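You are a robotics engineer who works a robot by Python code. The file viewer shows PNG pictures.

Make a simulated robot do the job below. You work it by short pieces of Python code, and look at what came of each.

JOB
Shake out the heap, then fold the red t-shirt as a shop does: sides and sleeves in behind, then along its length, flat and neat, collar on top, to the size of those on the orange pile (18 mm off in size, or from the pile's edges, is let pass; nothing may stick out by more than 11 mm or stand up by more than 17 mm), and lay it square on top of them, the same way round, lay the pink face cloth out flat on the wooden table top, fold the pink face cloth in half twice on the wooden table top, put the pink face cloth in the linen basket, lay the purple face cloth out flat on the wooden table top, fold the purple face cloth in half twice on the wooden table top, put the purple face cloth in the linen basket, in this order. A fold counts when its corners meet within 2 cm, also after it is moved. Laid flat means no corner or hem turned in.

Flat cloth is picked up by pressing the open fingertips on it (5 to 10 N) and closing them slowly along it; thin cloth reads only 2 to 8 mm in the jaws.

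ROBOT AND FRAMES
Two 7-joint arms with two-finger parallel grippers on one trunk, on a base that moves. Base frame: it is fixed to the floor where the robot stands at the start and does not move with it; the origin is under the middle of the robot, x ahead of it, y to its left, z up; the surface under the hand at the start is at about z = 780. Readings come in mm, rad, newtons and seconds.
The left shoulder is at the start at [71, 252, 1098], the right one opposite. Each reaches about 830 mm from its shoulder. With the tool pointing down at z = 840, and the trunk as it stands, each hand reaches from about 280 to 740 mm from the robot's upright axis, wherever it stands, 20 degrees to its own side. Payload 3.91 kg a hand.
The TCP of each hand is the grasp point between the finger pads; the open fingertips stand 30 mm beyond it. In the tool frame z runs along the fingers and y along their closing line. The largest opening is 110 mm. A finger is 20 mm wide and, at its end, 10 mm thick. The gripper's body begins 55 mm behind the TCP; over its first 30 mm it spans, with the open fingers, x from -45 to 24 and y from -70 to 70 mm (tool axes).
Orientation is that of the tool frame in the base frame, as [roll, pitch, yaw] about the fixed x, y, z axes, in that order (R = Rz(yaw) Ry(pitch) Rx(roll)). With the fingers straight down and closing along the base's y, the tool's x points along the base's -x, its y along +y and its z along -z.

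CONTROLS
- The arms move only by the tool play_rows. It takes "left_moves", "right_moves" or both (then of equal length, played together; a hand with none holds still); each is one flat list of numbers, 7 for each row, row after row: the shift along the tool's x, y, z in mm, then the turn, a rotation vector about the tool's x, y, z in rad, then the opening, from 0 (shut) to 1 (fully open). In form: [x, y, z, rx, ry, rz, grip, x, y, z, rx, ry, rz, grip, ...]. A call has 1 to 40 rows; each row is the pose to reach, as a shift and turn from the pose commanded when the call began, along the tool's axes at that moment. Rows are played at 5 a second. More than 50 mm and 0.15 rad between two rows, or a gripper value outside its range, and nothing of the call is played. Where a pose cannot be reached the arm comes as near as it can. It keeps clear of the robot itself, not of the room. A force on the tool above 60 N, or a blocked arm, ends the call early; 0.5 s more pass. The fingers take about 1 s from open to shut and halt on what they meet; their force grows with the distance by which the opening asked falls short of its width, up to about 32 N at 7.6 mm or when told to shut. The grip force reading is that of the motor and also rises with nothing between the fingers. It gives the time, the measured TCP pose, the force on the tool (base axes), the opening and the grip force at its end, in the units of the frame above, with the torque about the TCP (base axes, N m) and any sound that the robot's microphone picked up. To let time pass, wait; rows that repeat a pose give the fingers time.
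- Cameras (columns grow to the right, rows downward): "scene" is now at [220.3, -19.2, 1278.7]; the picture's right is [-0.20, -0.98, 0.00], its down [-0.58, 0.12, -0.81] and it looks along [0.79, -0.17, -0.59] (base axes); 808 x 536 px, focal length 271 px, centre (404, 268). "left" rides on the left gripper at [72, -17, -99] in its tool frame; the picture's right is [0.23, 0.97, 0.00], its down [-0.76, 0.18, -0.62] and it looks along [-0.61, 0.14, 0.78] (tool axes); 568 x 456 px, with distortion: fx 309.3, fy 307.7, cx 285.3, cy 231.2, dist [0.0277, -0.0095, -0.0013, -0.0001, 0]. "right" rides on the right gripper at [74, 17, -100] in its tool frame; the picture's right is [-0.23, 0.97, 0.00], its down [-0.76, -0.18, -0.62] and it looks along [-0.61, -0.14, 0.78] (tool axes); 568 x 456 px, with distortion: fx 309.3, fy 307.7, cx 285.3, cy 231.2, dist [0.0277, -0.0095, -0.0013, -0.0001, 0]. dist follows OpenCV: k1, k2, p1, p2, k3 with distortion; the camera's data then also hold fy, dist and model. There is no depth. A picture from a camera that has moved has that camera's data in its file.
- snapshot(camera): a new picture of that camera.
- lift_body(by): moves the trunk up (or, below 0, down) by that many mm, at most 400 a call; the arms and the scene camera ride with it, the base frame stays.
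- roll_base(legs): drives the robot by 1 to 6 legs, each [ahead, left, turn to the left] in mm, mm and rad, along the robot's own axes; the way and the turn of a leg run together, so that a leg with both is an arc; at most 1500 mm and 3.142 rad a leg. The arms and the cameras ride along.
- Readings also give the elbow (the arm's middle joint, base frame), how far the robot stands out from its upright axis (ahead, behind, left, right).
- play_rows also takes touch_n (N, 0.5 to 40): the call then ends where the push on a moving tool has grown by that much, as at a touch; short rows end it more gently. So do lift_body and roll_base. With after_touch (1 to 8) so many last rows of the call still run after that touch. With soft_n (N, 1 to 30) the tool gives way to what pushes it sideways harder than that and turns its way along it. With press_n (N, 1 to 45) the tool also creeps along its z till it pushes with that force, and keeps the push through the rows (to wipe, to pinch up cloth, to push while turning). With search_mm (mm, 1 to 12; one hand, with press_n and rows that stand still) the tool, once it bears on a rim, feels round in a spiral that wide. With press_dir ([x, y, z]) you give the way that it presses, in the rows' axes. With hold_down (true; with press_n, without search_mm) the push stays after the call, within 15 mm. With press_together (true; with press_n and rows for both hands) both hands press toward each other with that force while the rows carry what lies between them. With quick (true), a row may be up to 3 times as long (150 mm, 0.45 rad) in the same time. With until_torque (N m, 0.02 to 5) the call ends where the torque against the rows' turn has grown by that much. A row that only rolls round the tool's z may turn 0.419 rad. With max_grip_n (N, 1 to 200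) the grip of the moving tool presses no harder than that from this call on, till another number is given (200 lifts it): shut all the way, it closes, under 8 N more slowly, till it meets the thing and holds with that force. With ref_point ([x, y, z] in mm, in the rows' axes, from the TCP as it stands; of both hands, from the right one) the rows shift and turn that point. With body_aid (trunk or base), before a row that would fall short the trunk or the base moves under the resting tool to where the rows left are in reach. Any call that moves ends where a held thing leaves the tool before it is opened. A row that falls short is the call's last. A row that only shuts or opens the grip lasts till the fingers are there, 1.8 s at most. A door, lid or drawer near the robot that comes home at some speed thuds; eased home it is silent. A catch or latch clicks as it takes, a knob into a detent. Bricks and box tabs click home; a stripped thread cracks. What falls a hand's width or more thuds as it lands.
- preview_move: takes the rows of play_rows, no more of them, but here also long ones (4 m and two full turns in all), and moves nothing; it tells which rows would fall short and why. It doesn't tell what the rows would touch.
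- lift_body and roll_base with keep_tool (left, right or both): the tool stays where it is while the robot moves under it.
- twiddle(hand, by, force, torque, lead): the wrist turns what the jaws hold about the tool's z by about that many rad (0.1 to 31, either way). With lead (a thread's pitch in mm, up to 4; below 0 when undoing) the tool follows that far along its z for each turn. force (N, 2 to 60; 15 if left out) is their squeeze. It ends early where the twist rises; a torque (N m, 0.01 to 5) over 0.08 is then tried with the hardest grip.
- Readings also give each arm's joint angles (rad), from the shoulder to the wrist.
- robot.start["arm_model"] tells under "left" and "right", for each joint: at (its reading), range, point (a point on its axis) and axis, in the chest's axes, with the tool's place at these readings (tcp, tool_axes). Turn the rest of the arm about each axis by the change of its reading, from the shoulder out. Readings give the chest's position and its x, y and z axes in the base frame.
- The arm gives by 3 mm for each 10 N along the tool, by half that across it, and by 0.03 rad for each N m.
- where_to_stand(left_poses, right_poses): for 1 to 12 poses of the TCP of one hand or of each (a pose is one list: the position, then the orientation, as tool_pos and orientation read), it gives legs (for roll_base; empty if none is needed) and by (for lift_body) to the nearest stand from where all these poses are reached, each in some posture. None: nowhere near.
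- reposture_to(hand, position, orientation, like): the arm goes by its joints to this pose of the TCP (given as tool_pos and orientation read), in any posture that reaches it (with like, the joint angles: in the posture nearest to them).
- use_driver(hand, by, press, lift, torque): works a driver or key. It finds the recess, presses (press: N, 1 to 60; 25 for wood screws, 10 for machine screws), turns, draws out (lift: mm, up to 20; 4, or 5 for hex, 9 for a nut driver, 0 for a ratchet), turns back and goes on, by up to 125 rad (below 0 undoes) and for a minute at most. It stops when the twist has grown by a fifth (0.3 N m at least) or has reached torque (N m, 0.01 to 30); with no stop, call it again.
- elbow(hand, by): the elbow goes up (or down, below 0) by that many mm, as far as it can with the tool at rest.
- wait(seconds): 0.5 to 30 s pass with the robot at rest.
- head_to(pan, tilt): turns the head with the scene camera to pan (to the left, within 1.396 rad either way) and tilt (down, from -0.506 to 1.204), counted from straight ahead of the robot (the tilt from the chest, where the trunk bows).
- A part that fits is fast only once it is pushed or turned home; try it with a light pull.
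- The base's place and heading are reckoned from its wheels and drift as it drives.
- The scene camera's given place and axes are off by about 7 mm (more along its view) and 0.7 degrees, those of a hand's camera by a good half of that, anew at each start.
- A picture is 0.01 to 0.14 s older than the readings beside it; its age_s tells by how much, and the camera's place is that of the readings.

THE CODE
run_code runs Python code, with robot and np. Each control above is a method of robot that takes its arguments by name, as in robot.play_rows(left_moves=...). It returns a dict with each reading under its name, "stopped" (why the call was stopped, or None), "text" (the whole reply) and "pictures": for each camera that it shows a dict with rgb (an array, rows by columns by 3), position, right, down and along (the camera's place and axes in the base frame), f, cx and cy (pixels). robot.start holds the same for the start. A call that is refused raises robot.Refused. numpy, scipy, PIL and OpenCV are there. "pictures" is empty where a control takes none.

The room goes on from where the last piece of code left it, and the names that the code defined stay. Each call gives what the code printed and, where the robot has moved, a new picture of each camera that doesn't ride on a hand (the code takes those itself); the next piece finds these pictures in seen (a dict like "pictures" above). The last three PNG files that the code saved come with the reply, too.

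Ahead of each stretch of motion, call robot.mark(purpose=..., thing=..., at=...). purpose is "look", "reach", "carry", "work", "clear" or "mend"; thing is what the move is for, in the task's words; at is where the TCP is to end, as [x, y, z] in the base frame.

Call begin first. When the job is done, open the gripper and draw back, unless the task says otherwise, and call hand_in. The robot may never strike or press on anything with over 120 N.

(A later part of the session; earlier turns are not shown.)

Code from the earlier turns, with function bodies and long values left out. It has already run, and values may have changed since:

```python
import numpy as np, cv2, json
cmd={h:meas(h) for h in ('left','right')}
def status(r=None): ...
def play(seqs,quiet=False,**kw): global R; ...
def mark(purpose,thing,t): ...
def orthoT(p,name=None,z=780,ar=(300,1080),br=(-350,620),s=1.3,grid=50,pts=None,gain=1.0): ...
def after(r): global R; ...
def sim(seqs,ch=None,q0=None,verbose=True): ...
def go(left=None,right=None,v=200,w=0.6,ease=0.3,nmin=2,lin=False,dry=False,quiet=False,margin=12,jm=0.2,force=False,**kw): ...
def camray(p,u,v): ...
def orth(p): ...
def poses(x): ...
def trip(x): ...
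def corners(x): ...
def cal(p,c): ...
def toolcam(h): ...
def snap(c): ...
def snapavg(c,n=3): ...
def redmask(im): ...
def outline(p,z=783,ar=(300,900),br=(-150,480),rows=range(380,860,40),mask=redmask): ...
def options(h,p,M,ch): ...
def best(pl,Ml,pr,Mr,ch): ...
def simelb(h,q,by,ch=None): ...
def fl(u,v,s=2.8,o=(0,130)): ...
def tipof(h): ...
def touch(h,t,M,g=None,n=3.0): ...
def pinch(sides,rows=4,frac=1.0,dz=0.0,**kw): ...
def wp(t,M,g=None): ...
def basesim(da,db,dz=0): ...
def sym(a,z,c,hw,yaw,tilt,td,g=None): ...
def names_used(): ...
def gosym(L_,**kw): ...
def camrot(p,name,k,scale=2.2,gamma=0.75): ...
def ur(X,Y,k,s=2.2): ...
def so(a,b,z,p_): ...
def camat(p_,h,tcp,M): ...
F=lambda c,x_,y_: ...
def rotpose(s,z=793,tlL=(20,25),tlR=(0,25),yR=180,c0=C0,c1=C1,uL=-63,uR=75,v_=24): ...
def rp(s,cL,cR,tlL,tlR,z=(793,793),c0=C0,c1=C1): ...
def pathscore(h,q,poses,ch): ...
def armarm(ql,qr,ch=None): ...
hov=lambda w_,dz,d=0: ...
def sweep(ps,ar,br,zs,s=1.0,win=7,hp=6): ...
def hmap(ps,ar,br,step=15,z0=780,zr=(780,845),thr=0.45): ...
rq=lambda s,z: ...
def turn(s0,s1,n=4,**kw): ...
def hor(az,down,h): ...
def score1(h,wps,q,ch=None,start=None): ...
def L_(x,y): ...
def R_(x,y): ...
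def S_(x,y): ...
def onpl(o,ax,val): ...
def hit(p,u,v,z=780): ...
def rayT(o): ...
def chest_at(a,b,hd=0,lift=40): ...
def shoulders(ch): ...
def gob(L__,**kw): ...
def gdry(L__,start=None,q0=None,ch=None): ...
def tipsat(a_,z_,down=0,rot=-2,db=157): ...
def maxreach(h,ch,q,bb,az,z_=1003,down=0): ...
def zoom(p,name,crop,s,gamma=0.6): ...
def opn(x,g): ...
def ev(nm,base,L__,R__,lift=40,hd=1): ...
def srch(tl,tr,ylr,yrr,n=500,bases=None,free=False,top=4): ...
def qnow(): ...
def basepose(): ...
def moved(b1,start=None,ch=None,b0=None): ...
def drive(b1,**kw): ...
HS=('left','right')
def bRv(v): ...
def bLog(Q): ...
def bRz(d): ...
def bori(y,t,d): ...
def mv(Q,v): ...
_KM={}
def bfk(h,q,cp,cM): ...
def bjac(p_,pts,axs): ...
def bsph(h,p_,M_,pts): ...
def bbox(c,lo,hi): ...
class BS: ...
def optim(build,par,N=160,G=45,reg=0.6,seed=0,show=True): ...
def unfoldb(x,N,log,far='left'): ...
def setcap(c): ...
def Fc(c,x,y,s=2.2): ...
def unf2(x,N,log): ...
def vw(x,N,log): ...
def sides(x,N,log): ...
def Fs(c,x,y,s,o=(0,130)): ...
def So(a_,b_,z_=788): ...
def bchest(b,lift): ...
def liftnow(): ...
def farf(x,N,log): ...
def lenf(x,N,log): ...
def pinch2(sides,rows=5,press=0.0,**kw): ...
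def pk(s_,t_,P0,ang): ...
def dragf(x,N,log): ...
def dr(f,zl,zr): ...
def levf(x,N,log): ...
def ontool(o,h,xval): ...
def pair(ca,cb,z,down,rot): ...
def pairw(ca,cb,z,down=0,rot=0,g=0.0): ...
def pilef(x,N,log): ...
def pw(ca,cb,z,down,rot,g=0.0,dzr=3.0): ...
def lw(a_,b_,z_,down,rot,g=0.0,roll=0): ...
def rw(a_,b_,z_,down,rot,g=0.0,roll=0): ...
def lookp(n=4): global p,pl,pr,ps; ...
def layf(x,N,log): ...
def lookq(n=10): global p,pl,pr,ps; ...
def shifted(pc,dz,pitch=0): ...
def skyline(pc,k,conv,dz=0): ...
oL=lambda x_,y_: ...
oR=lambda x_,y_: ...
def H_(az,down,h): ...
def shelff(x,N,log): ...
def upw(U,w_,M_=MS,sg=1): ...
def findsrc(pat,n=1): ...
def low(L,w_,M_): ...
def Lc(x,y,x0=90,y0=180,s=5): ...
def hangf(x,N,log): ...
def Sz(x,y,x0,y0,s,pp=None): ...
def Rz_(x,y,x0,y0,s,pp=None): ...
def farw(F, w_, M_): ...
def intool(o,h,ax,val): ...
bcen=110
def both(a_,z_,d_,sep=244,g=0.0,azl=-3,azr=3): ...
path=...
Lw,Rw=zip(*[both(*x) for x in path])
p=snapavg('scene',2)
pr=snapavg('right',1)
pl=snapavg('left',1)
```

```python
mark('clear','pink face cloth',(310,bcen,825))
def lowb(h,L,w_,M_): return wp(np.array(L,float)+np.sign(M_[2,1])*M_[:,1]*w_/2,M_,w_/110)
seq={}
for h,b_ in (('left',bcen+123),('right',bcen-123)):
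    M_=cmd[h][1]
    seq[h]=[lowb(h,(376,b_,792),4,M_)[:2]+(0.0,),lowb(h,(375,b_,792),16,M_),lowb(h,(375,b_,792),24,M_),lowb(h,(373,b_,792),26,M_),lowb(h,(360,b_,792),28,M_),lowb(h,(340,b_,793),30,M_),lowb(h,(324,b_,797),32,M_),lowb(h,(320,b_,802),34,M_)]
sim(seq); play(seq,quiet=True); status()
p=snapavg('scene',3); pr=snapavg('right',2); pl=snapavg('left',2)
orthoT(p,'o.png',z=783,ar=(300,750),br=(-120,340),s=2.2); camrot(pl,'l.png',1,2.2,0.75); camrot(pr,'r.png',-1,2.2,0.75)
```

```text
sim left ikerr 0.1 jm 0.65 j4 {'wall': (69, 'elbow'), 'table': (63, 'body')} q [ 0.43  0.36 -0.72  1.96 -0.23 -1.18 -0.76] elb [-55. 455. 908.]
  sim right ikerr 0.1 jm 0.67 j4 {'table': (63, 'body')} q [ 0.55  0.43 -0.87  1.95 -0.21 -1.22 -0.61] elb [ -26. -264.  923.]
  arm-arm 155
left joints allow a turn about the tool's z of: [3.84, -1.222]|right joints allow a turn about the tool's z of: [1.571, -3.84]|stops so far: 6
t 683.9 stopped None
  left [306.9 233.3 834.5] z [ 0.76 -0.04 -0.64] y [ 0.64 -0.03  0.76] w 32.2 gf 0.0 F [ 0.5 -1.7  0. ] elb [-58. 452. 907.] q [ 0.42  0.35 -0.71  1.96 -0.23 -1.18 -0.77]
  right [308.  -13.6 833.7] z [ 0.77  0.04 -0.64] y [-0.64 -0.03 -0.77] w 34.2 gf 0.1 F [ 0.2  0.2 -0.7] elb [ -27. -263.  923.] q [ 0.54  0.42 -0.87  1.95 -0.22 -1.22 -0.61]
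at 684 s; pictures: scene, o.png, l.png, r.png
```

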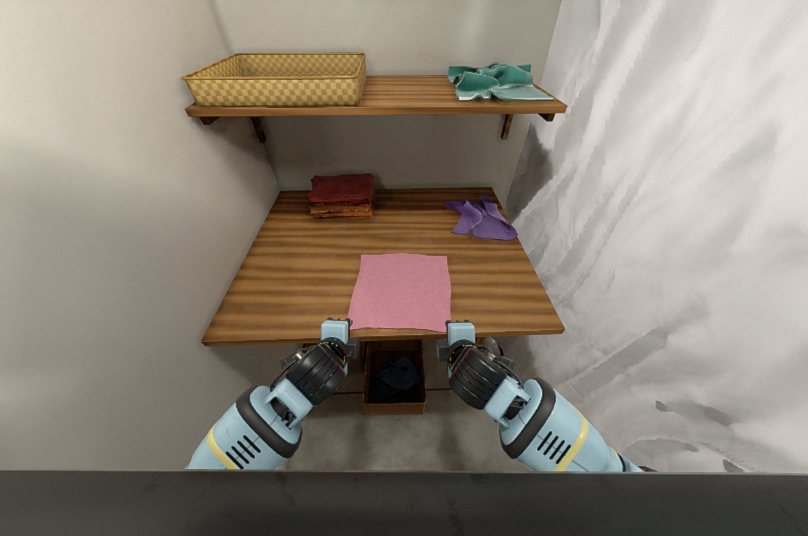

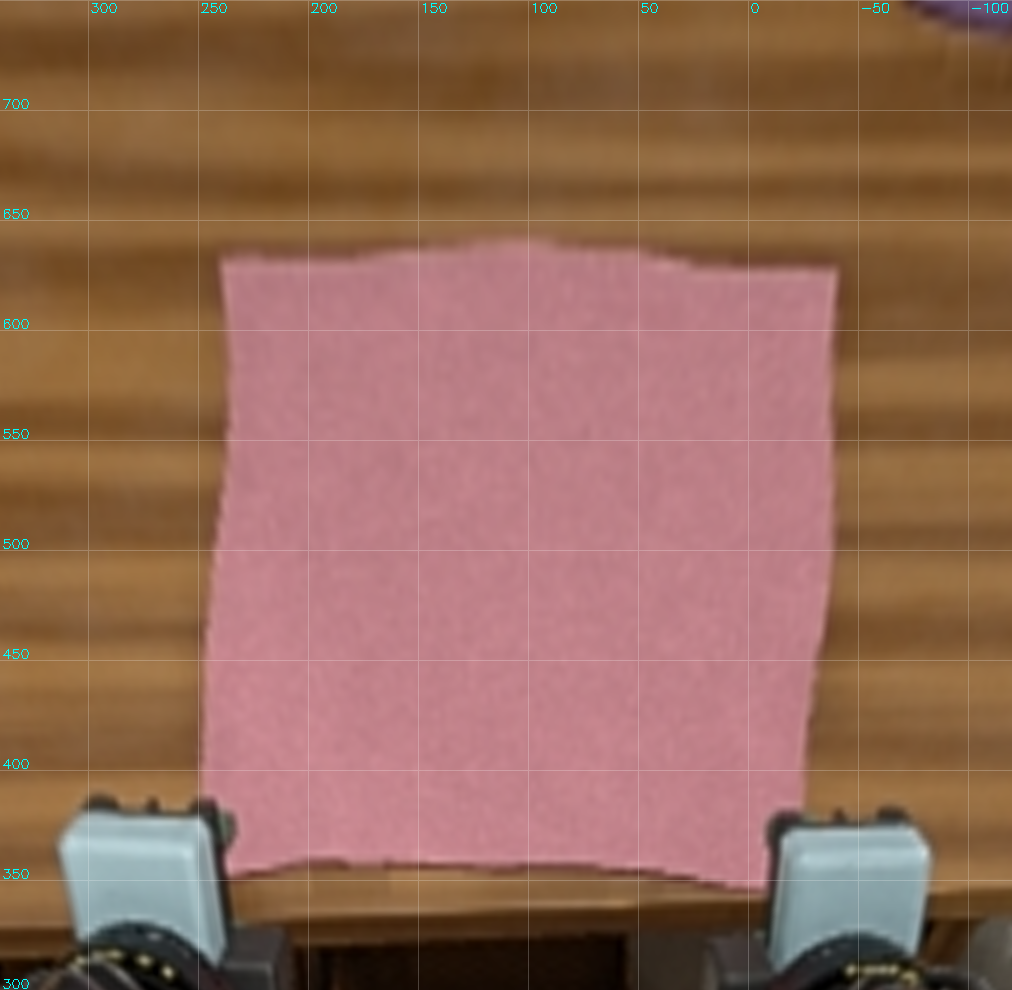

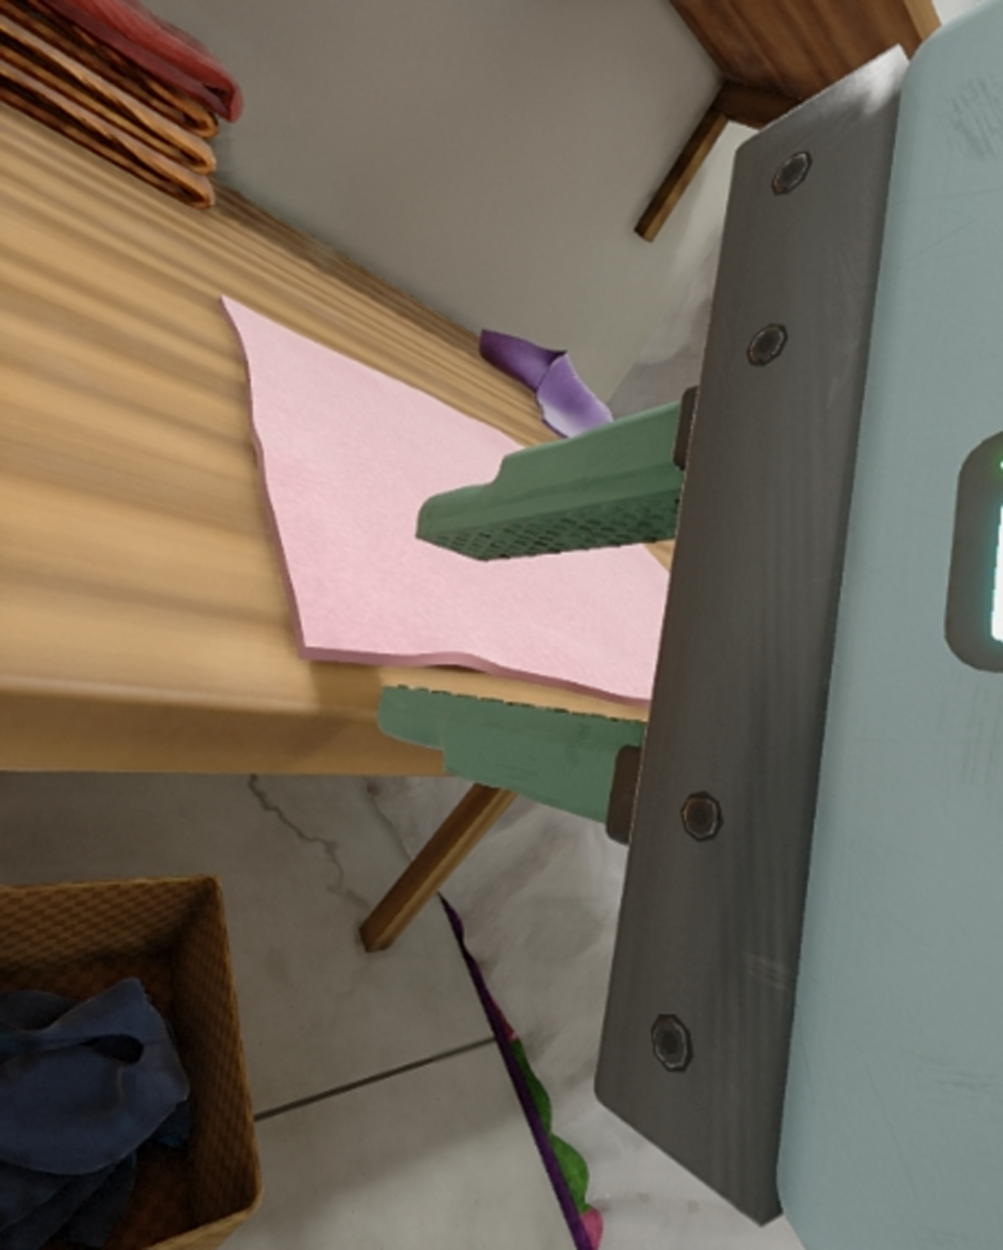

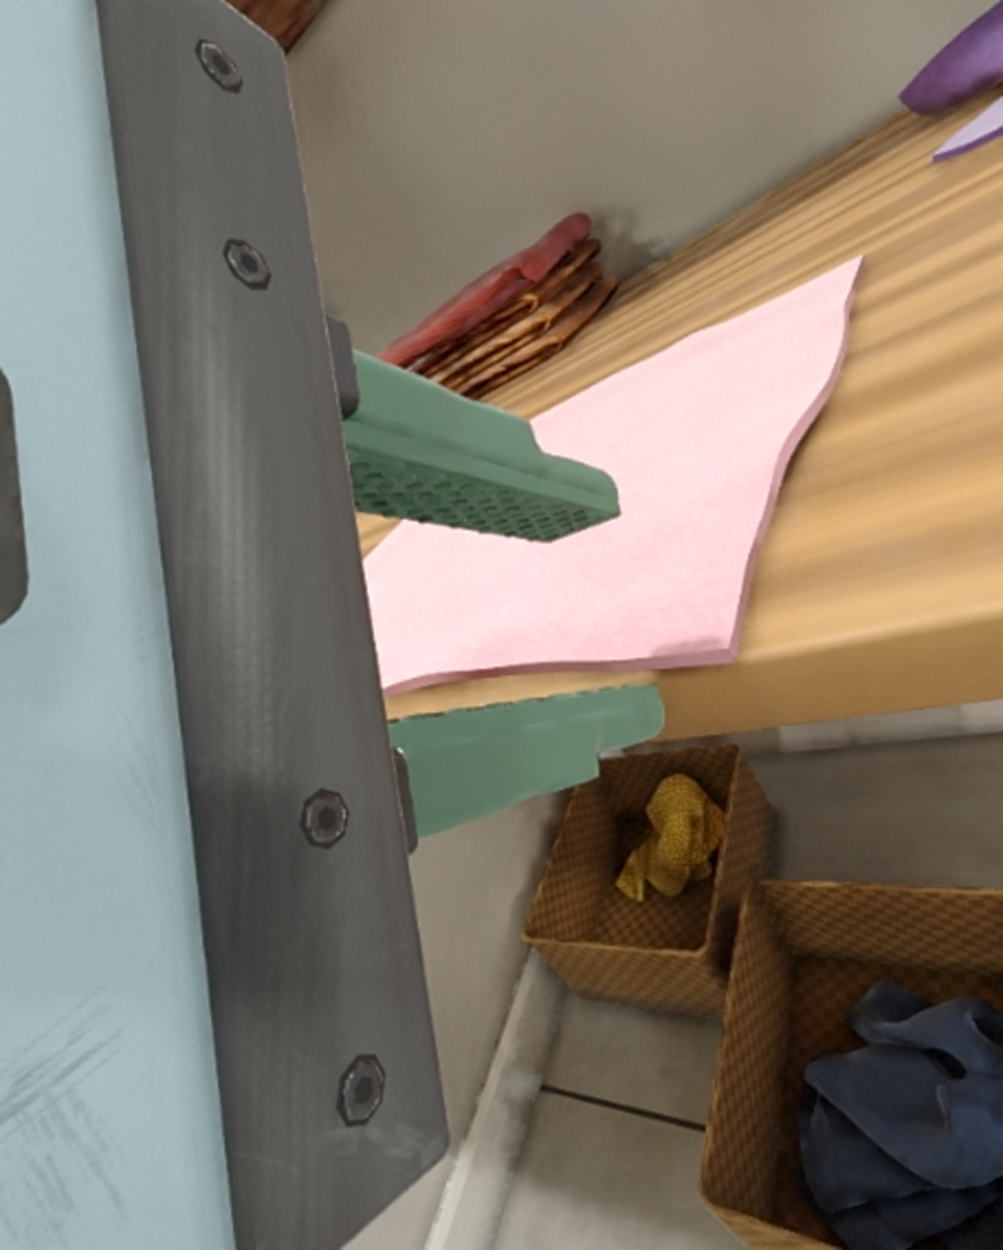

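```python
print('NL',onpl(L_(304,648),2,784),'FL',onpl(L_(223,297),2,784),'NR',onpl(R_(733,650),2,784),'FR',onpl(R_(862,257),2,784))
print('edge L',onpl(L_(100,690),2,779),onpl(L_(370,700),2,779),'edge R',onpl(R_(700,665),2,779),onpl(R_(950,622),2,779))
def foldf(x,N,log,var='L'):
    s=BS(N,log=log); o=np.zeros(N); s.j4=0.15
    s.move(((o+400,o+230,o+870),H_(x['la'],o+55,'left')),((o+400,o-20,o+870),H_(x['ra'],o+55,'right')),n=2)
    s.base((x['ba'],x['bb'],x['hd']),n=2)
    s.base(None,lift=x['lf'],n=1)
    s.move(((o+620,o+228,o+830),H_(x['la'],x['d0'],'left')),((o+615,o-27,o+830),H_(x['ra'],x['d0'],'right')),n=3)
    s.move(((o+625,o+228,o+784),H_(x['la'],x['d0'],'left')),((o+620,o-27,o+784),H_(x['ra'],x['d0'],'right')),n=1)
    s.move(((o+490,o+232,o+900),H_(x['la'],o+65,'left')),((o+487,o-20,o+900),H_(x['ra'],o+65,'right')),n=2)
    s.move(((o+370,o+236,o+798),H_(x['la'],x['d1'],'left')),((o+365,o-14,o+798),H_(x['ra'],x['d1'],'right')),n=3)
    s.move(((o+335,o+236,o+830),H_(x['la'],x['d1'],'left')),((o+330,o-14,o+830),H_(x['ra'],x['d1'],'right')),n=1)
    if var=='L':
        s.move(((o+400,o+120,o+860),(o-45,o+15,o-20)),((o+330,o-180,o+900),H_(o+10,o+55,'right')),n=3)
        s.move(((o+410,o-20,o+784),(o+0,x['t2'],x['td2'])),None,n=3)
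        s.move(((o+410,o+110,o+900),(o+0,o+20,o-80)),None,n=2)
        s.move(((o+410,o+228,o+805),(o+0,x['t3'],o-90)),None,n=3)
        s.move(((o+410,o+270,o+850),(o+0,x['t3'],o-90)),None,n=1)
    else:
        s.move(((o+330,o+380,o+900),H_(o-10,o+55,'left')),((o+400,o+100,o+860),(o+45,o+15,o+20)),n=3)
        s.move(None,((o+410,o+235,o+784),(o+0,x['t2'],-x['td2'])),n=3)
        s.move(None,((o+410,o+110,o+900),(o+0,o+20,o+80)),n=2)
        s.move(None,((o+410,o-10,o+805),(o+0,x['t3'],o+90)),n=3)
        s.move(None,((o+410,o-50,o+850),(o+0,x['t3'],o+90)),n=1)
    return s
fpar=dict(ba=(-70,-160,40),bb=(106,80,150),hd=(0,-8,8),lf=(113,0,115),la=(0,-15,15),ra=(0,-15,15),d0=(86,72,90),d1=(45,38,60),t2=(0,0,15),td2=(-45,-90,0),t3=(42,30,50))
xL=optim(lambda x,N,log:foldf(x,N,log,'L'),fpar,N=140,G=30,reg=0.8)
xR=optim(lambda x,N,log:foldf(x,N,log,'R'),fpar,N=140,G=30,reg=0.8)
```

```text
NL [348.4 243.2 784. ] FL [639.9 228.9 784. ] NR [350.6 -27.7 784. ] FR [648.2 -41.  784. ]
edge L [330.1 287.7 779. ] [337.9 224.4 779. ] edge R [353.4 -16.6 779. ] [353.5 -69.6 779. ]
score -86.1 min -57.6 {'ba': -37.0, 'bb': 82.0, 'hd': -0.0, 'lf': 115.0, 'la': -14.0, 'ra': 2.0, 'd0': 73.0, 'd1': 57.0, 't2': 5.0, 'td2': -46.0, 't3': 42.0}
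  move {} Lelb [ 52. 448. 953.] Relb [  64. -233.  962.] tips [400. 230. 870.] [400. -20. 870.]
  base {} Lelb [175. 425. 953.] Relb [ 189. -256.  962.] tips [524. 208. 870.] [524. -42. 870.]
  base {} Lelb [174. 424. 962.] Relb [ 188. -256.  970.] tips [524. 208. 876.] [524. -42. 876.]
  move {} Lelb [ 269.  354. 1042.] Relb [ 273. -164. 1046.] tips [620. 228. 830.] [615. -27. 830.]
  move {} Lelb [ 272.  335. 1045.] Relb [ 274. -143. 1050.] tips [625. 228. 784.] [620. -27. 784.]
  move {'ljm': 36, 'lik': -27, 'rjm': 22, 'rik': -44} Lelb [185. 440. 976.] Relb [ 206. -238.  979.] tips [490. 232. 900.] [487. -20. 900.]
  move {'lwall': 35, 'rjm': 33} Lelb [ 47. 489. 937.] Relb [  91. -280.  928.] tips [370. 236. 798.] [365. -14. 798.]
  move {'ljm': 33, 'lwall': 25, 'rjm': 38} Lelb [ 32. 499. 940.] Relb [  81. -284.  926.] tips [335. 236. 830.] [330. -14. 830.]
  move {'ljm': -12, 'rjm': -6, 'rwall': -49} Lelb [116. 279. 922.] Relb [  32. -457. 1060.] tips [400. 120. 860.] [ 330. -180.  900.]
  move {'ljm': -57, 'rjm': -6, 'rwall': -49} Lelb [134. 154. 984.] Relb [  32. -456. 1060.] tips [410. -20. 784.] [ 330. -180.  900.]
  move {'ljm': -44, 'rjm': -6, 'rwall': -49} Lelb [129. 199. 954.] Relb [  32. -456. 1060.] tips [410. 110. 900.] [ 330. -180.  900.]
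  move {'ljm': -36, 'rjm': -6, 'rwall': -49} Lelb [121. 275. 925.] Relb [  32. -456. 1060.] tips [410. 228. 805.] [ 330. -180.  900.]
  move {'ljm': -57, 'rjm': -6, 'rwall': -49} Lelb [139. 295. 930.] Relb [  32. -456. 1060.] tips [410. 270. 850.] [ 330. -180.  900.]
score -83.8 min -47.8 {'ba': -22.0, 'bb': 82.0, 'hd': 6.0, 'lf': 105.0, 'la': 11.0, 'ra': 15.0, 'd0': 72.0, 'd1': 60.0, 't2': 5.0, 'td2': -48.0, 't3': 43.0}
  move {} Lelb [ 47. 378. 936.] Relb [  67. -266.  978.] tips [400. 230. 870.] [400. -20. 870.]
  base {} Lelb [155. 375. 936.] Relb [ 245. -263.  978.] tips [522. 266. 870.] [549.  17. 870.]
  base {} Lelb [156. 375. 931.] Relb [ 246. -264.  973.] tips [522. 266. 866.] [549.  17. 866.]
  move {'ljm': 28} Lelb [ 261.  314. 1027.] Relb [ 298. -221. 1012.] tips [620. 228. 830.] [615. -27. 830.]
  move {'ljm': 21} Lelb [ 265.  302. 1035.] Relb [ 293. -209. 1004.] tips [625. 228. 784.] [620. -27. 784.]
  move {'ljm': -2, 'lik': -32, 'rjm': 28} Lelb [176. 360. 942.] Relb [ 244. -285.  981.] tips [490. 232. 900.] [487. -20. 900.]
  move {'ljm': 8, 'rjm': 40} Lelb [ 37. 403. 893.] Relb [ 140. -323.  940.] tips [370. 236. 798.] [365. -14. 798.]
  move {'ljm': 18, 'rjm': 17} Lelb [ 23. 407. 892.] Relb [ 132. -326.  938.] tips [335. 236. 830.] [330. -14. 830.]
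  move {'ljm': -3, 'lwall': -48, 'rjm': -24} Lelb [-31. 573. 981.] Relb [ 169. -115.  912.] tips [330. 380. 900.] [400. 100. 860.]
  move {'ljm': -2, 'lwall': -47, 'rjm': -47} Lelb [-31. 573. 981.] Relb [167.  18. 967.] tips [330. 380. 900.] [410. 235. 784.]
  move {'ljm': -2, 'lwall': -47, 'rjm': -47} Lelb [-31. 573. 981.] Relb [154. -35. 930.] tips [330. 380. 900.] [410. 110. 900.]
  move {'ljm': -2, 'lwall': -47, 'rjm': -33} Lelb [-31. 573. 981.] Relb [ 114. -110.  895.] tips [330. 380. 900.] [410. -10. 805.]
  move {'ljm': -2, 'lwall': -47, 'rjm': -47} Lelb [-31. 573. 981.] Relb [ 133. -126.  898.] tips [330. 380. 900.] [410. -50. 850.]
at 684 s; pictures: none, as the robot has not moved
```

```python
def fold1f(x,N,log):
    s=BS(N,log=log); o=np.zeros(N); s.j4=0.1
    s.move(((o+400,o+230,o+870),H_(x['la'],o+55,'left')),((o+400,o-20,o+870),H_(x['ra'],o+55,'right')),n=2)
    s.base((x['ba'],x['bb'],x['hd']),n=2)
    s.base(None,lift=x['lf'],n=1)
    s.move(((o+620,o+228,o+830),H_(x['la'],x['d0'],'left')),((o+615,o-27,o+830),H_(x['ra'],x['d0'],'right')),n=5)
    s.move(((o+625,o+228,o+784),H_(x['la'],x['d0'],'left')),((o+620,o-27,o+784),H_(x['ra'],x['d0'],'right')),n=2)
    s.move(((o+490,o+232,o+900),H_(x['la'],x['dm'],'left')),((o+487,o-20,o+900),H_(x['ra'],x['dm'],'right')),n=7)
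    s.move(((o+370,o+236,o+798),H_(x['la2'],x['d1'],'left')),((o+365,o-14,o+798),H_(x['ra2'],x['d1'],'right')),n=4)
    s.move(((o+345,o+236,o+830),H_(x['la2'],x['d1'],'left')),((o+340,o-14,o+830),H_(x['ra2'],x['d1'],'right')),n=1)
    if log: print({h:s.q[h][0].round(2) for h in HS})
    return s
fpar=dict(ba=(-60,-160,40),bb=(106,80,150),hd=(0,-8,8),lf=(113,0,115),la=(0,-10,10),ra=(0,-10,10),la2=(0,-10,10),ra2=(0,-10,10),d0=(84,70,90),dm=(70,55,85),d1=(50,40,65))
x1=optim(fold1f,fpar,N=140,G=30,reg=0.8)
print(_KM['left']['lo'].round(2),_KM['left']['hi'].round(2),_KM['right']['lo'].round(2),_KM['right']['hi'].round(2))
```

```text
score 39.6 min 51.7 {'ba': -46.0, 'bb': 110.0, 'hd': -1.0, 'lf': 115.0, 'la': -7.0, 'ra': 2.0, 'la2': 5.0, 'ra2': -2.0, 'd0': 70.0, 'dm': 56.0, 'd1': 51.0}
  move {} Lelb [ 50. 429. 946.] Relb [  64. -233.  962.] tips [400. 230. 870.] [400. -20. 870.]
  base {} Lelb [169. 430. 946.] Relb [ 174. -232.  962.] tips [517. 226. 870.] [513. -24. 870.]
  base {} Lelb [168. 430. 955.] Relb [ 173. -232.  970.] tips [517. 226. 876.] [513. -24. 876.]
  move {} Lelb [ 261.  357. 1035.] Relb [ 257. -154. 1043.] tips [620. 228. 830.] [615. -27. 830.]
  move {} Lelb [ 264.  340. 1040.] Relb [ 259. -133. 1046.] tips [625. 228. 784.] [620. -27. 784.]
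  move {} Lelb [164. 439. 954.] Relb [ 172. -239.  972.] tips [490. 232. 900.] [487. -20. 900.]
  move {} Lelb [ 36. 455. 910.] Relb [  58. -264.  926.] tips [370. 236. 798.] [365. -14. 798.]
  move {} Lelb [ 28. 458. 910.] Relb [  52. -269.  927.] tips [345. 236. 830.] [340. -14. 830.]
{'left': array([ 0.31,  0.36, -0.78,  2.2 , -0.26, -1.57, -0.65]), 'right': array([ 0.45,  0.46, -0.94,  2.2 , -0.16, -1.57, -0.55])}
[-1.15 -0.4  -2.57  0.03 -2.86 -2.01 -3.  ] [2.97 2.57 2.57 2.51 2.86 2.01 3.  ] [-1.15 -0.4  -2.57  0.03 -2.86 -2.01 -3.  ] [2.97 2.57 2.57 2.51 2.86 2.01 3.  ]
at 684 s; pictures: none, as the robot has not moved
```

```python
def fold1f(x,N,log):
    s=BS(N,log=log); o=np.zeros(N); s.j4=0.05; d0=o+91
    s.move(((o+430,o+230,o+850),H_(x['la'],o+52,'left')),((o+430,o-20,o+850),H_(x['ra'],o+52,'right')),n=2)
    s.base((x['ba'],x['bb'],x['hd']),n=2)
    s.base(None,lift=x['lf'],n=1)
    s.move(((o+620,o+228,o+815),H_(x['la'],d0,'left')),((o+615,o-27,o+815),H_(x['ra'],d0,'right')),n=6)
    s.move(((o+625,o+228,o+784),H_(x['la'],d0,'left')),((o+620,o-27,o+784),H_(x['ra'],d0,'right')),n=3)
    s.move(((o+550,o+232,o+870),H_(x['la'],x['dm'],'left')),((o+547,o-20,o+870),H_(x['ra'],x['dm'],'right')),n=7)
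    s.base((x['ba']-x['bk'],x['bb'],x['hd']),n=1)
    s.move(((o+430,o+234,o+860),H_(x['la2'],x['d1'],'left')),((o+425,o-17,o+860),H_(x['ra2'],x['d1'],'right')),n=4)
    s.move(((o+370,o+236,o+798),H_(x['la2'],x['d1'],'left')),((o+365,o-14,o+798),H_(x['ra2'],x['d1'],'right')),n=2)
    s.move(((o+345,o+236,o+830),H_(x['la2'],x['d1'],'left')),((o+340,o-14,o+830),H_(x['ra2'],x['d1'],'right')),n=1)
    if log: print({h:s.q[h][0].round(2) for h in HS})
    return s
fpar=dict(ba=(-20,-120,50),bb=(106,80,150),hd=(0,-5,5),lf=(113,0,115),la=(0,-10,10),ra=(0,-10,10),la2=(0,-10,10),ra2=(0,-10,10),dm=(65,50,85),d1=(48,38,62),bk=(0,0,0.01))
x1=optim(fold1f,fpar,N=140,G=30,reg=0.5)
fpar['bk']=(110,40,140)
x2=optim(fold1f,fpar,N=140,G=30,reg=0.5)
```

```text
score 34.1 min 40.5 {'ba': 17.0, 'bb': 111.0, 'hd': -1.0, 'lf': 115.0, 'la': -4.0, 'ra': 2.0, 'la2': 10.0, 'ra2': -8.0, 'dm': 58.0, 'd1': 38.0, 'bk': 0.0}
  move {} Lelb [ 55. 417. 946.] Relb [  69. -227.  964.] tips [430. 230. 850.] [430. -20. 850.]
  base {} Lelb [237. 419. 947.] Relb [ 243. -225.  964.] tips [610. 227. 850.] [606. -23. 850.]
  base {} Lelb [236. 419. 955.] Relb [ 241. -225.  973.] tips [610. 227. 856.] [606. -23. 856.]
  move {} Lelb [ 336.  336. 1055.] Relb [ 331. -136. 1061.] tips [620. 228. 815.] [615. -27. 815.]
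  move {'ljm': 37, 'rjm': 43} Lelb [ 341.  319. 1069.] Relb [ 336. -116. 1071.] tips [625. 228. 784.] [620. -27. 784.]
  move {} Lelb [220. 435. 948.] Relb [ 229. -241.  969.] tips [550. 232. 870.] [547. -20. 870.]
  base {} Lelb [220. 435. 948.] Relb [ 229. -241.  969.] tips [550. 232. 870.] [547. -20. 870.]
  move {} Lelb [ 97. 452. 909.] Relb [ 121. -263.  926.] tips [430. 234. 860.] [425. -17. 860.]
  move {} Lelb [ 43. 471. 911.] Relb [  71. -273.  922.] tips [370. 236. 798.] [365. -14. 798.]
  move {'ljm': 41, 'rjm': 40} Lelb [ 30. 474. 913.] Relb [  61. -276.  922.] tips [345. 236. 830.] [340. -14. 830.]
{'left': array([ 0.14,  0.41, -0.99,  2.26, -0.73, -1.5 , -0.4 ]), 'right': array([ 0.29,  0.5 , -1.15,  2.26, -0.65, -1.56, -0.31])}
score 44.2 min 47.5 {'ba': 23.0, 'bb': 96.0, 'hd': -0.0, 'lf': 115.0, 'la': -10.0, 'ra': 4.0, 'la2': -2.0, 'ra2': 0.0, 'dm': 59.0, 'd1': 48.0, 'bk': 111.0}
  move {} Lelb [ 57. 434. 952.] Relb [  70. -232.  966.] tips [430. 230. 850.] [430. -20. 850.]
  base {} Lelb [240. 425. 952.] Relb [ 255. -242.  966.] tips [614. 222. 850.] [614. -28. 850.]
  base {} Lelb [238. 424. 961.] Relb [ 253. -241.  974.] tips [614. 222. 856.] [614. -28. 856.]
  move {} Lelb [ 337.  339. 1052.] Relb [ 337. -152. 1053.] tips [620. 228. 815.] [615. -27. 815.]
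  move {} Lelb [ 341.  322. 1061.] Relb [ 340. -134. 1059.] tips [625. 228. 784.] [620. -27. 784.]
  move {} Lelb [222. 447. 957.] Relb [ 242. -253.  970.] tips [550. 232. 870.] [547. -20. 870.]
  base {} Lelb [111. 447. 957.] Relb [ 131. -253.  970.] tips [439. 232. 870.] [436. -20. 870.]
  move {} Lelb [ 72. 447. 936.] Relb [ 100. -259.  952.] tips [430. 234. 860.] [425. -17. 860.]
  move {} Lelb [ 12. 463. 922.] Relb [  48. -270.  932.] tips [370. 236. 798.] [365. -14. 798.]
  move {} Lelb [  3. 470. 923.] Relb [  42. -276.  932.] tips [345. 236. 830.] [340. -14. 830.]
{'left': array([ 0.39,  0.44, -0.75,  2.13, -0.12, -1.4 , -0.74]), 'right': array([ 0.54,  0.44, -0.96,  2.1 , -0.14, -1.49, -0.54])}
at 684 s; pictures: none, as the robot has not moved
```

```python
mark('reach','pink face cloth',(622,228,845))
go(left=[wp((350,230,842),hor(-4,44,'left'),0.31),wp((425,229,858),hor(-4,52,'left'),0.33)],right=[wp((350,-17,842),hor(2,44,'right'),0.31),wp((425,-24,858),hor(2,52,'right'),0.33)],v=200,quiet=True)
drive((17,110,0))
MLp=hor(-2,90,'left'); MRp=hor(2,90,'right')
s=go(left=[wp((620,226,820),MLp,0.33)],right=[wp((616,-26,820),MRp,0.33)],v=200,w=0.65,dry=True)
```

```text
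left joints allow a turn about the tool's z of: [3.491, -1.571]|right joints allow a turn about the tool's z of: [1.92, -3.491]|stops so far: 6
t 687.1 stopped None
  left [583.6 237.7 881.5] z [ 0.62 -0.04 -0.79] y [ 0.79 -0.05  0.62] w 35.2 gf 0.1 F [ 0.5 -1.2  0.4] elb [229. 423. 944.] q [ 0.78  0.24 -0.63  1.7   0.13 -1.39 -0.98]
  right [586.1 -17.3 881.4] z [ 0.62  0.03 -0.79] y [-0.79 -0.03 -0.62] w 34.2 gf 0.0 F [ 0.1  0.3 -0.2] elb [ 248. -227.  961.] q [ 0.86  0.32 -0.76  1.69  0.18 -1.38 -0.84]
base [ 18.42 109.3 ] 0.01 [610.0, 280.0, 380.0, 410.0] chest [  35.02  109.6  1225.9 ] [ 0.96  0.   -0.28] [-474.0, 40.0]
pose [ 18.4 109.3   0.6]
  sim left ikerr 0.1 jm 0.34 j6 {} q [ 1.21 -0.02 -0.57  0.83  0.43 -1.66 -1.19] elb [ 333.  340. 1039.]
  sim right ikerr 0.0 jm 0.34 j6 {} q [ 1.2   0.09 -0.69  0.92  0.58 -1.66 -1.13] elb [ 334. -152. 1036.]
  arm-arm 144
7 rows: every row is in reach
at 687 s; pictures: scene
```

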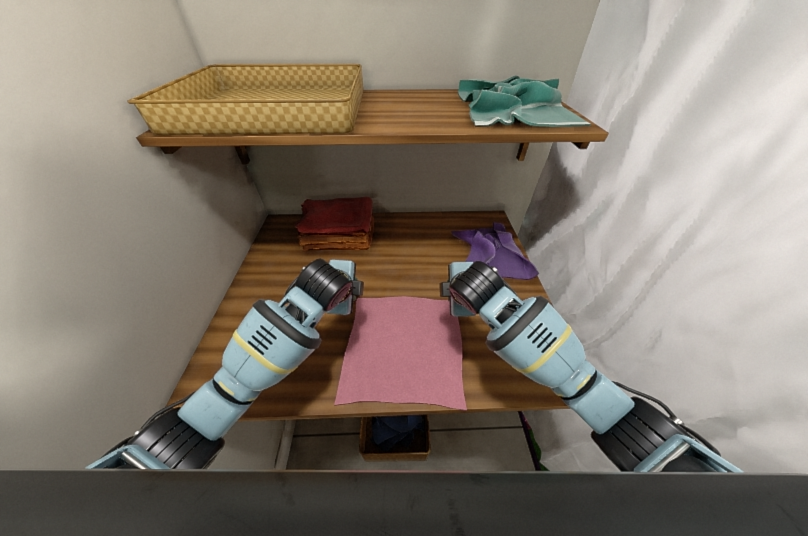

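```python
p=snapavg('scene',4); p_flat=p
orthoT(p,'o.png',z=784,ar=(300,750),br=(-120,340),s=2.2)
go(left=[wp((620,226,820),MLp,0.33)],right=[wp((616,-26,820),MRp,0.33)],v=200,w=0.65,quiet=True)
pr=snapavg('right',2); pl=snapavg('left',2)
camrot(pl,'l.png',1,2.2,0.75); camrot(pr,'r.png',-1,2.2,0.75)
```

```text
left joints allow a turn about the tool's z of: [1.92, -3.84]|right joints allow a turn about the tool's z of: [4.538, -1.92]|stops so far: 6
at 689 s; pictures: scene, o.png, l.png, r.png
```

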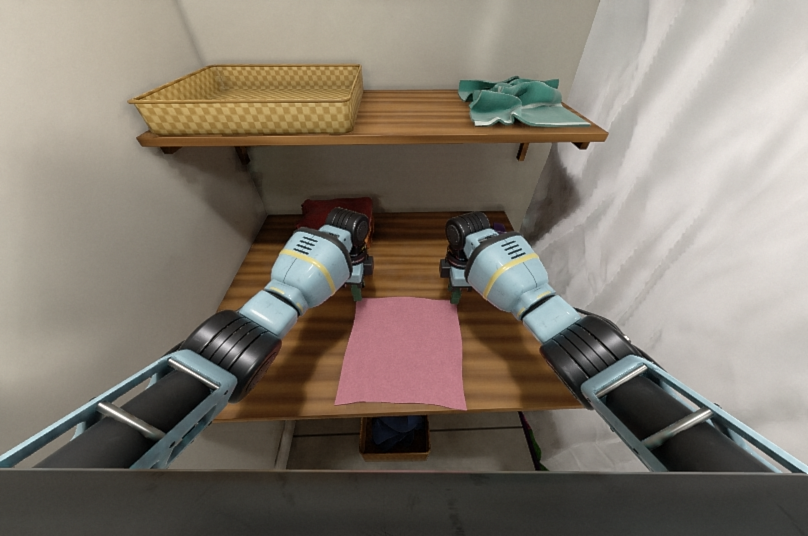

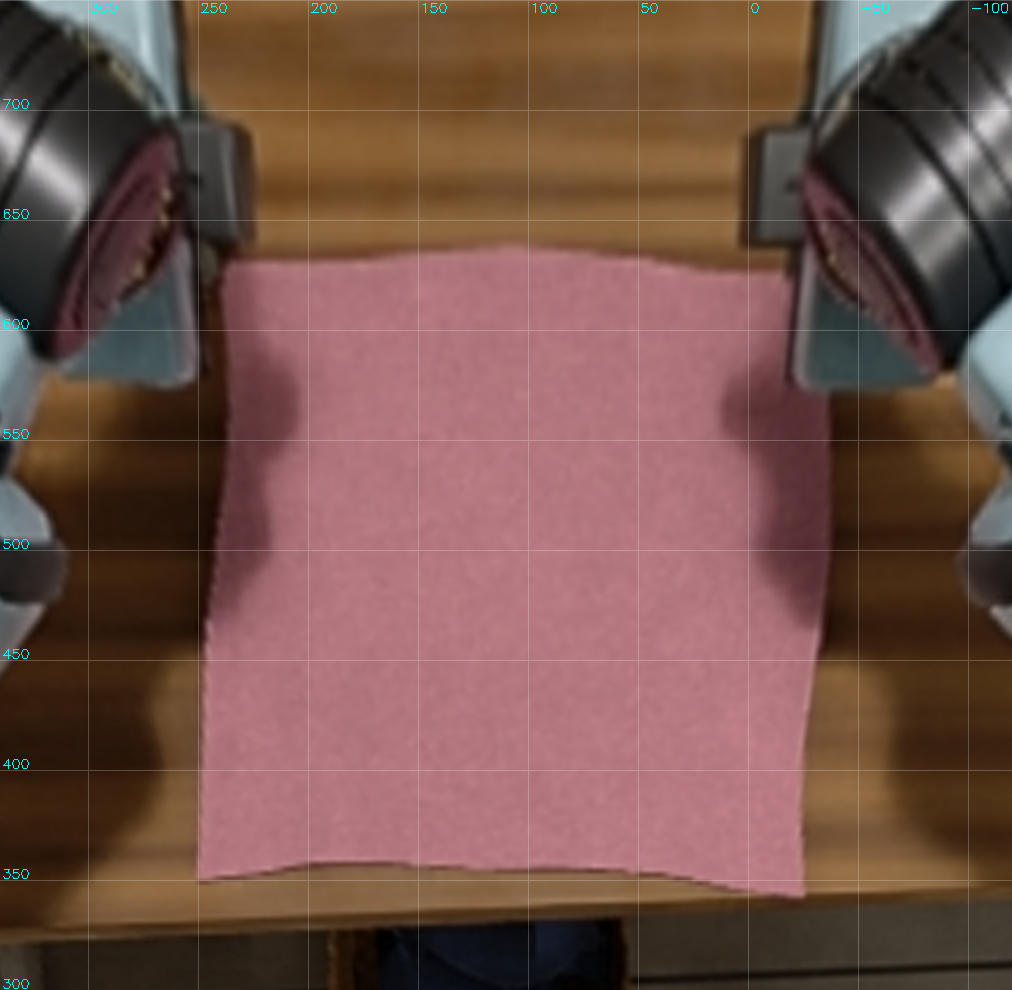

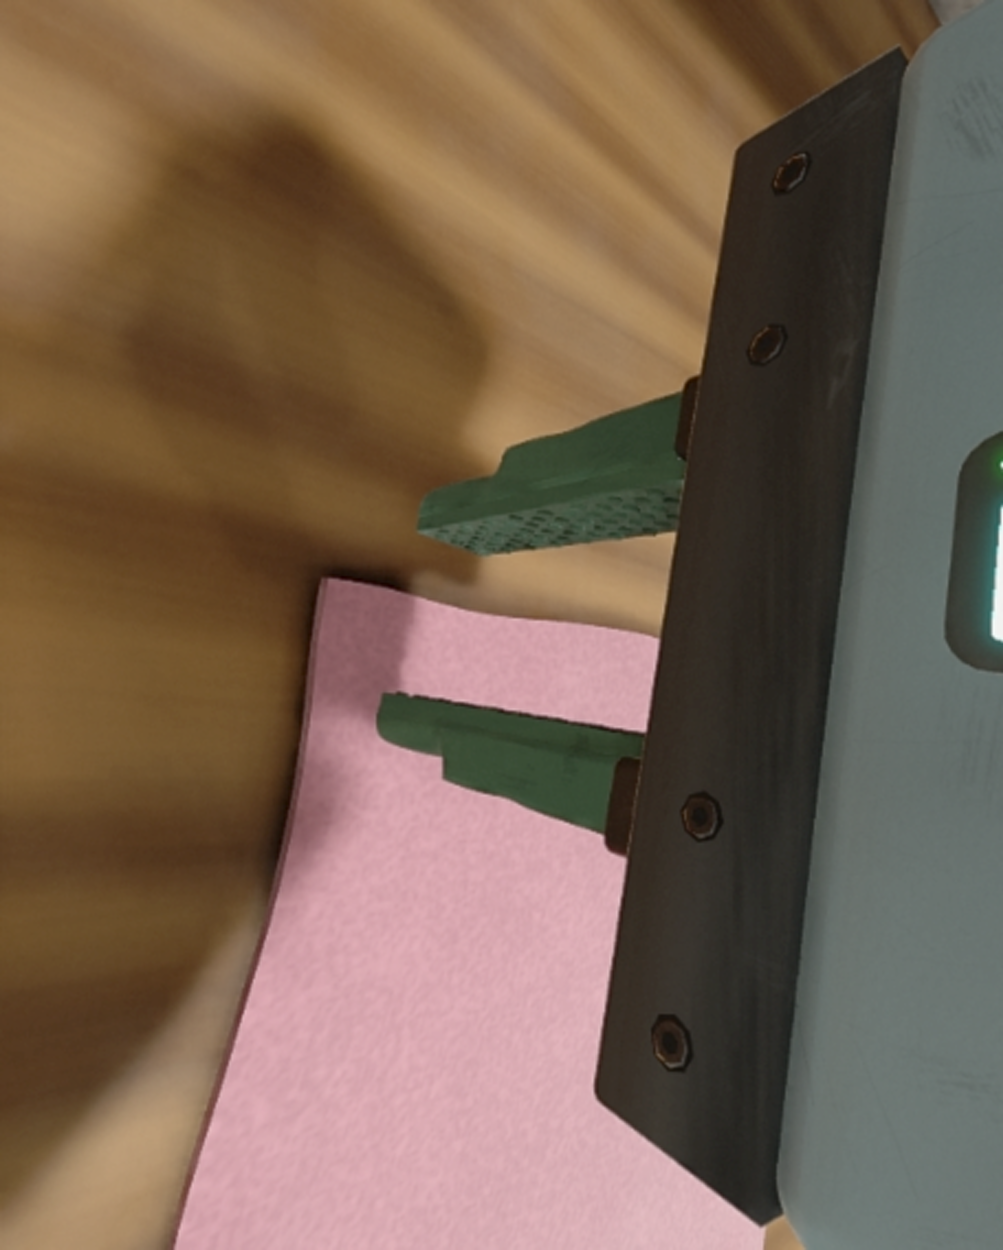

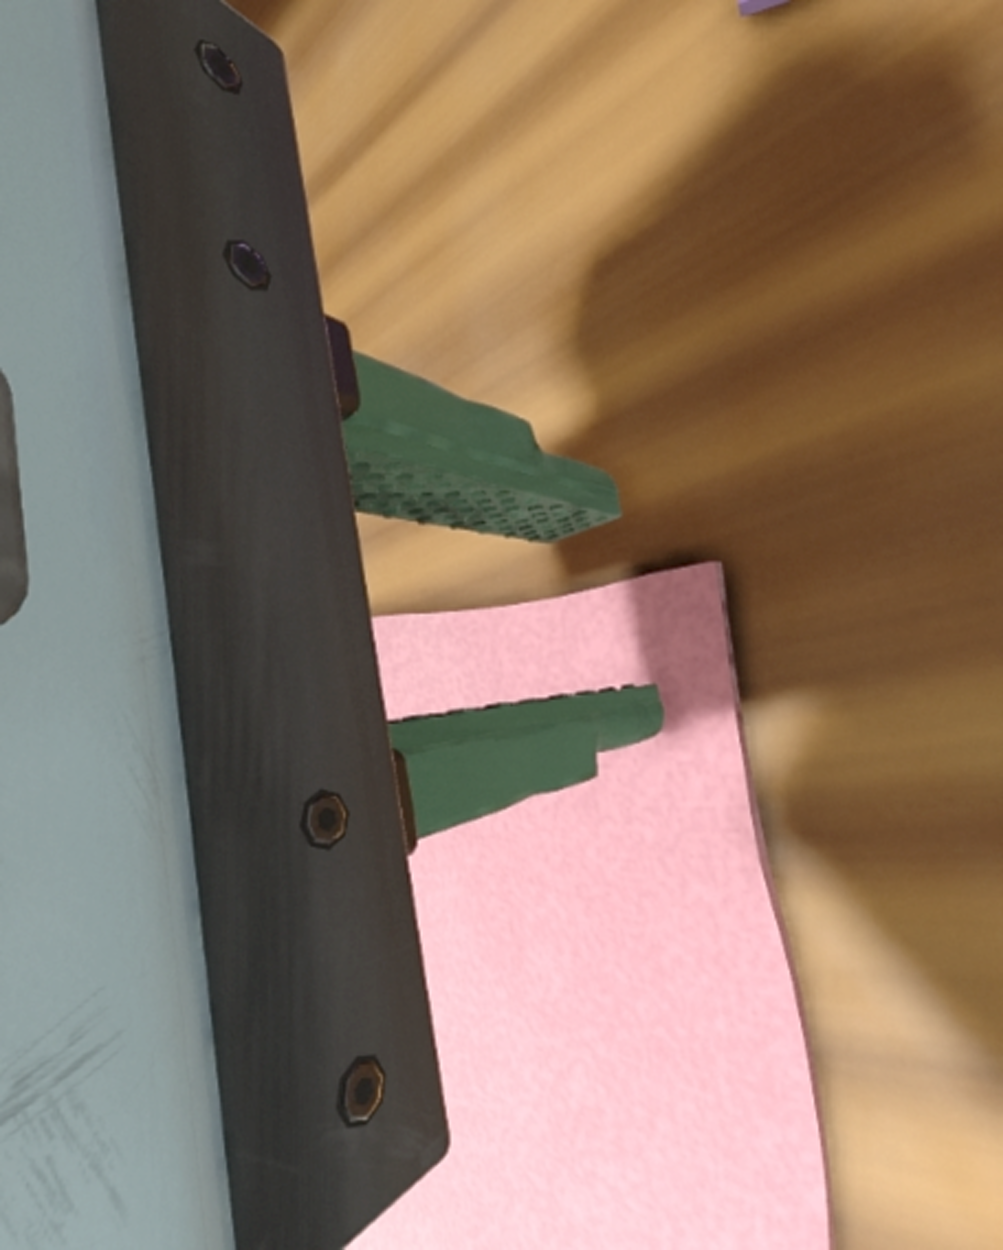

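```python
for z_ in (782,785):
    print(z_,'FL',onpl(L_(328,578),2,z_),onpl(L_(400,590),2,z_),onpl(L_(310,700),2,z_),'FR',onpl(R_(720,563),2,z_),onpl(R_(650,574),2,z_),onpl(R_(735,700),2,z_))
print('L fingers',onpl(L_(420,535),2,820),onpl(L_(385,693),2,820),'R',onpl(R_(619,517),2,820),onpl(R_(655,685),2,820)); status()
```

```text
782 FL [627.2 233.7 782. ] [628.8 211.7 782. ] [594.5 232.4 782. ] FR [626.  -41.7 782. ] [627.9 -23.1 782. ] [592.5 -38.8 782. ]
785 FL [626.8 234.9 785. ] [628.3 213.3 785. ] [594.7 233.7 785. ] FR [625.5 -42.8 785. ] [627.3 -24.5 785. ] [592.6 -39.9 785. ]
L fingers [636.6 229.5 820. ] [599.8 231.5 820. ] R [634.5 -36.1 820. ] [598.9 -37.3 820. ]
t 689.0 stopped None
  left [619.3 225.7 850.8] z [-0. -0. -1.] y [ 1.   -0.04 -0.  ] w 35.2 gf 0.0 F [-0.1 -0.4  0.5] elb [ 332.  340. 1039.] q [ 1.21 -0.02 -0.56  0.83  0.43 -1.66 -1.19]
  right [615.4 -25.6 850.9] z [ 0.    0.01 -1.  ] y [-1.   -0.03 -0.  ] w 34.2 gf 0.1 F [0.4 0.3 0.2] elb [ 333. -152. 1036.] q [ 1.2   0.09 -0.69  0.92  0.58 -1.66 -1.13]
at 689 s; pictures: none, as the robot has not moved
```

```python
mark('reach','pink face cloth',(620,225,813))
MLp=hor(-2,95,'left'); MRp=hor(2,95,'right')
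tl=np.array([620.5,225,0]); tr=np.array([618,-27,0]); ez=np.array([0,0,1.])
go(left=[wp(tl+ez*791,MLp,0.32)],right=[wp(tr+ez*791,MRp,0.32)],v=80,quiet=True,margin=0)
touch('left',tl+ez*774,MLp,n=4); touch('right',tr+ez*774,MRp,n=4)
status()
pr=snapavg('right',1); pl=snapavg('left',1)
camrot(pl,'l.png',1,2.2,0.75); camrot(pr,'r.png',-1,2.2,0.75)
```

```text
left joints allow a turn about the tool's z of: [1.745, -4.363]|right joints allow a turn about the tool's z of: [4.538, -1.745]|stops so far: 6
  sim left ikerr 1.5 jm -0.12 j4 {'table': (70, 'body')} q [ 1.45 -0.2  -0.54  0.08  0.46 -1.33 -1.36] elb [ 361.  282. 1117.]
Traceback (most recent call last):
  File "code352", line 5, in <module>
    touch('left',tl+ez*774,MLp,n=4); touch('right',tr+ez*774,MRp,n=4)
    ~~~~~^^^^^^^^^^^^^^^^^^^^^^^^^^
  File "code72", line 4, in touch
    go(**{h:[(tip(t,M),M,g)]},v=25,ease=0.01,touch_n=n,quiet=True,margin=0); print(h,'touch at',tipof(h),'F',(RT.T@np.array(R[h+'_wrist_force'])).round(1),R['stopped'] is not None)
    ~~^^^^^^^^^^^^^^^^^^^^^^^^^^^^^^^^^^^^^^^^^^^^^^^^^^^^^^^^^^^^^^^^^^^^^
  File "code30", line 35, in go
    if jw<jm: sim(s); raise RuntimeError('joint margin %.2f'%jw)
                      ^^^^^^^^^^^^^^^^^^^^^^^^^^^^^^^^^^^^^^^^^^
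RuntimeError: joint margin -0.12
at 691 s; pictures: scene
```

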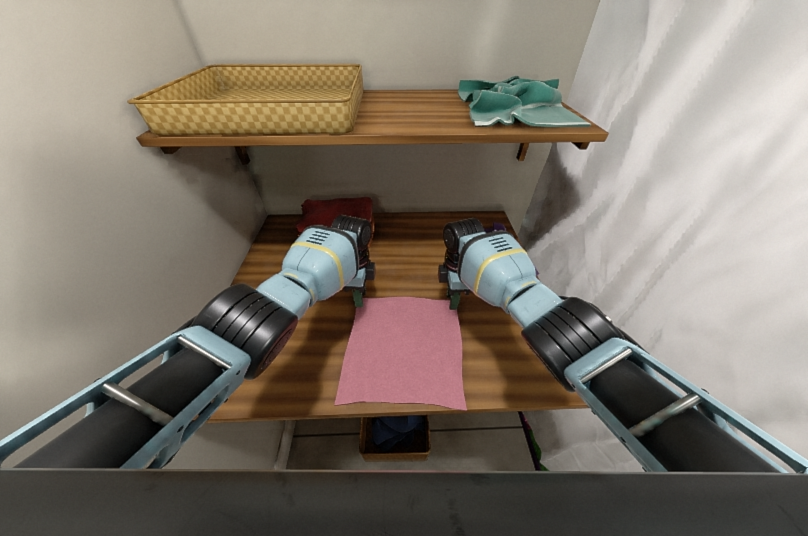

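```python
status()
after(robot.lift_body(by=-22,keep_tool='both'))
cmd['left']=(cmd['left'][0],MLp); cmd['right']=(cmd['right'][0],MRp)
s=go(left=[wp(tl+ez*774,MLp)],right=[wp(tr+ez*774,MRp)],dry=True)
```

```text
t 690.9 stopped None
  left [622.7 225.5 821.4] z [-0.09  0.   -1.  ] y [ 1.   -0.04 -0.09] w 35.2 gf 0.0 F [ 0.3 -0.1  0.4] elb [ 350.  311. 1076.] q [ 1.32 -0.11 -0.56  0.45  0.45 -1.53 -1.28]
  right [619.3 -27.  820.8] z [-0.09 -0.   -1.  ] y [-1.   -0.03  0.09] w 34.2 gf 0.1 F [0.3 0.3 0.1] elb [ 347. -123. 1059.] q [ 1.28  0.   -0.69  0.61  0.6  -1.58 -1.23]
t 692.2 stopped None
  left [622.9 225.  822.3] z [-0.08  0.01 -1.  ] y [ 1.   -0.04 -0.08] w 35.2 gf 0.1 F [0.1 0.  0.4] elb [ 350.  332. 1024.] q [ 1.31 -0.05 -0.56  0.74  0.45 -1.7  -1.21]
  right [619.8 -27.3 822.1] z [-0.08 -0.   -1.  ] y [-1.   -0.03  0.08] w 34.2 gf 0.0 F [0.4 0.4 0.1] elb [ 349. -143. 1018.] q [ 1.3   0.06 -0.67  0.84  0.6  -1.71 -1.16]
base [ 18.86 109.24] 0.01 [670.0, 280.0, 310.0, 330.0] chest [  46.66  109.58 1202.1 ] [ 0.94  0.   -0.35] [-452.0, 62.0]
  sim left ikerr 0.2 jm 0.34 j2 {'table': (70, 'body')} q [ 1.31 -0.06 -0.56  0.66  0.44 -1.64 -1.23] elb [ 350.  326. 1026.]
  sim right ikerr 0.2 jm 0.33 j6 {'table': (70, 'body')} q [ 1.3   0.04 -0.68  0.76  0.59 -1.65 -1.19] elb [ 350. -137. 1018.]
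  arm-arm 143
2 rows: every row is in reach
at 692 s; pictures: scene
```

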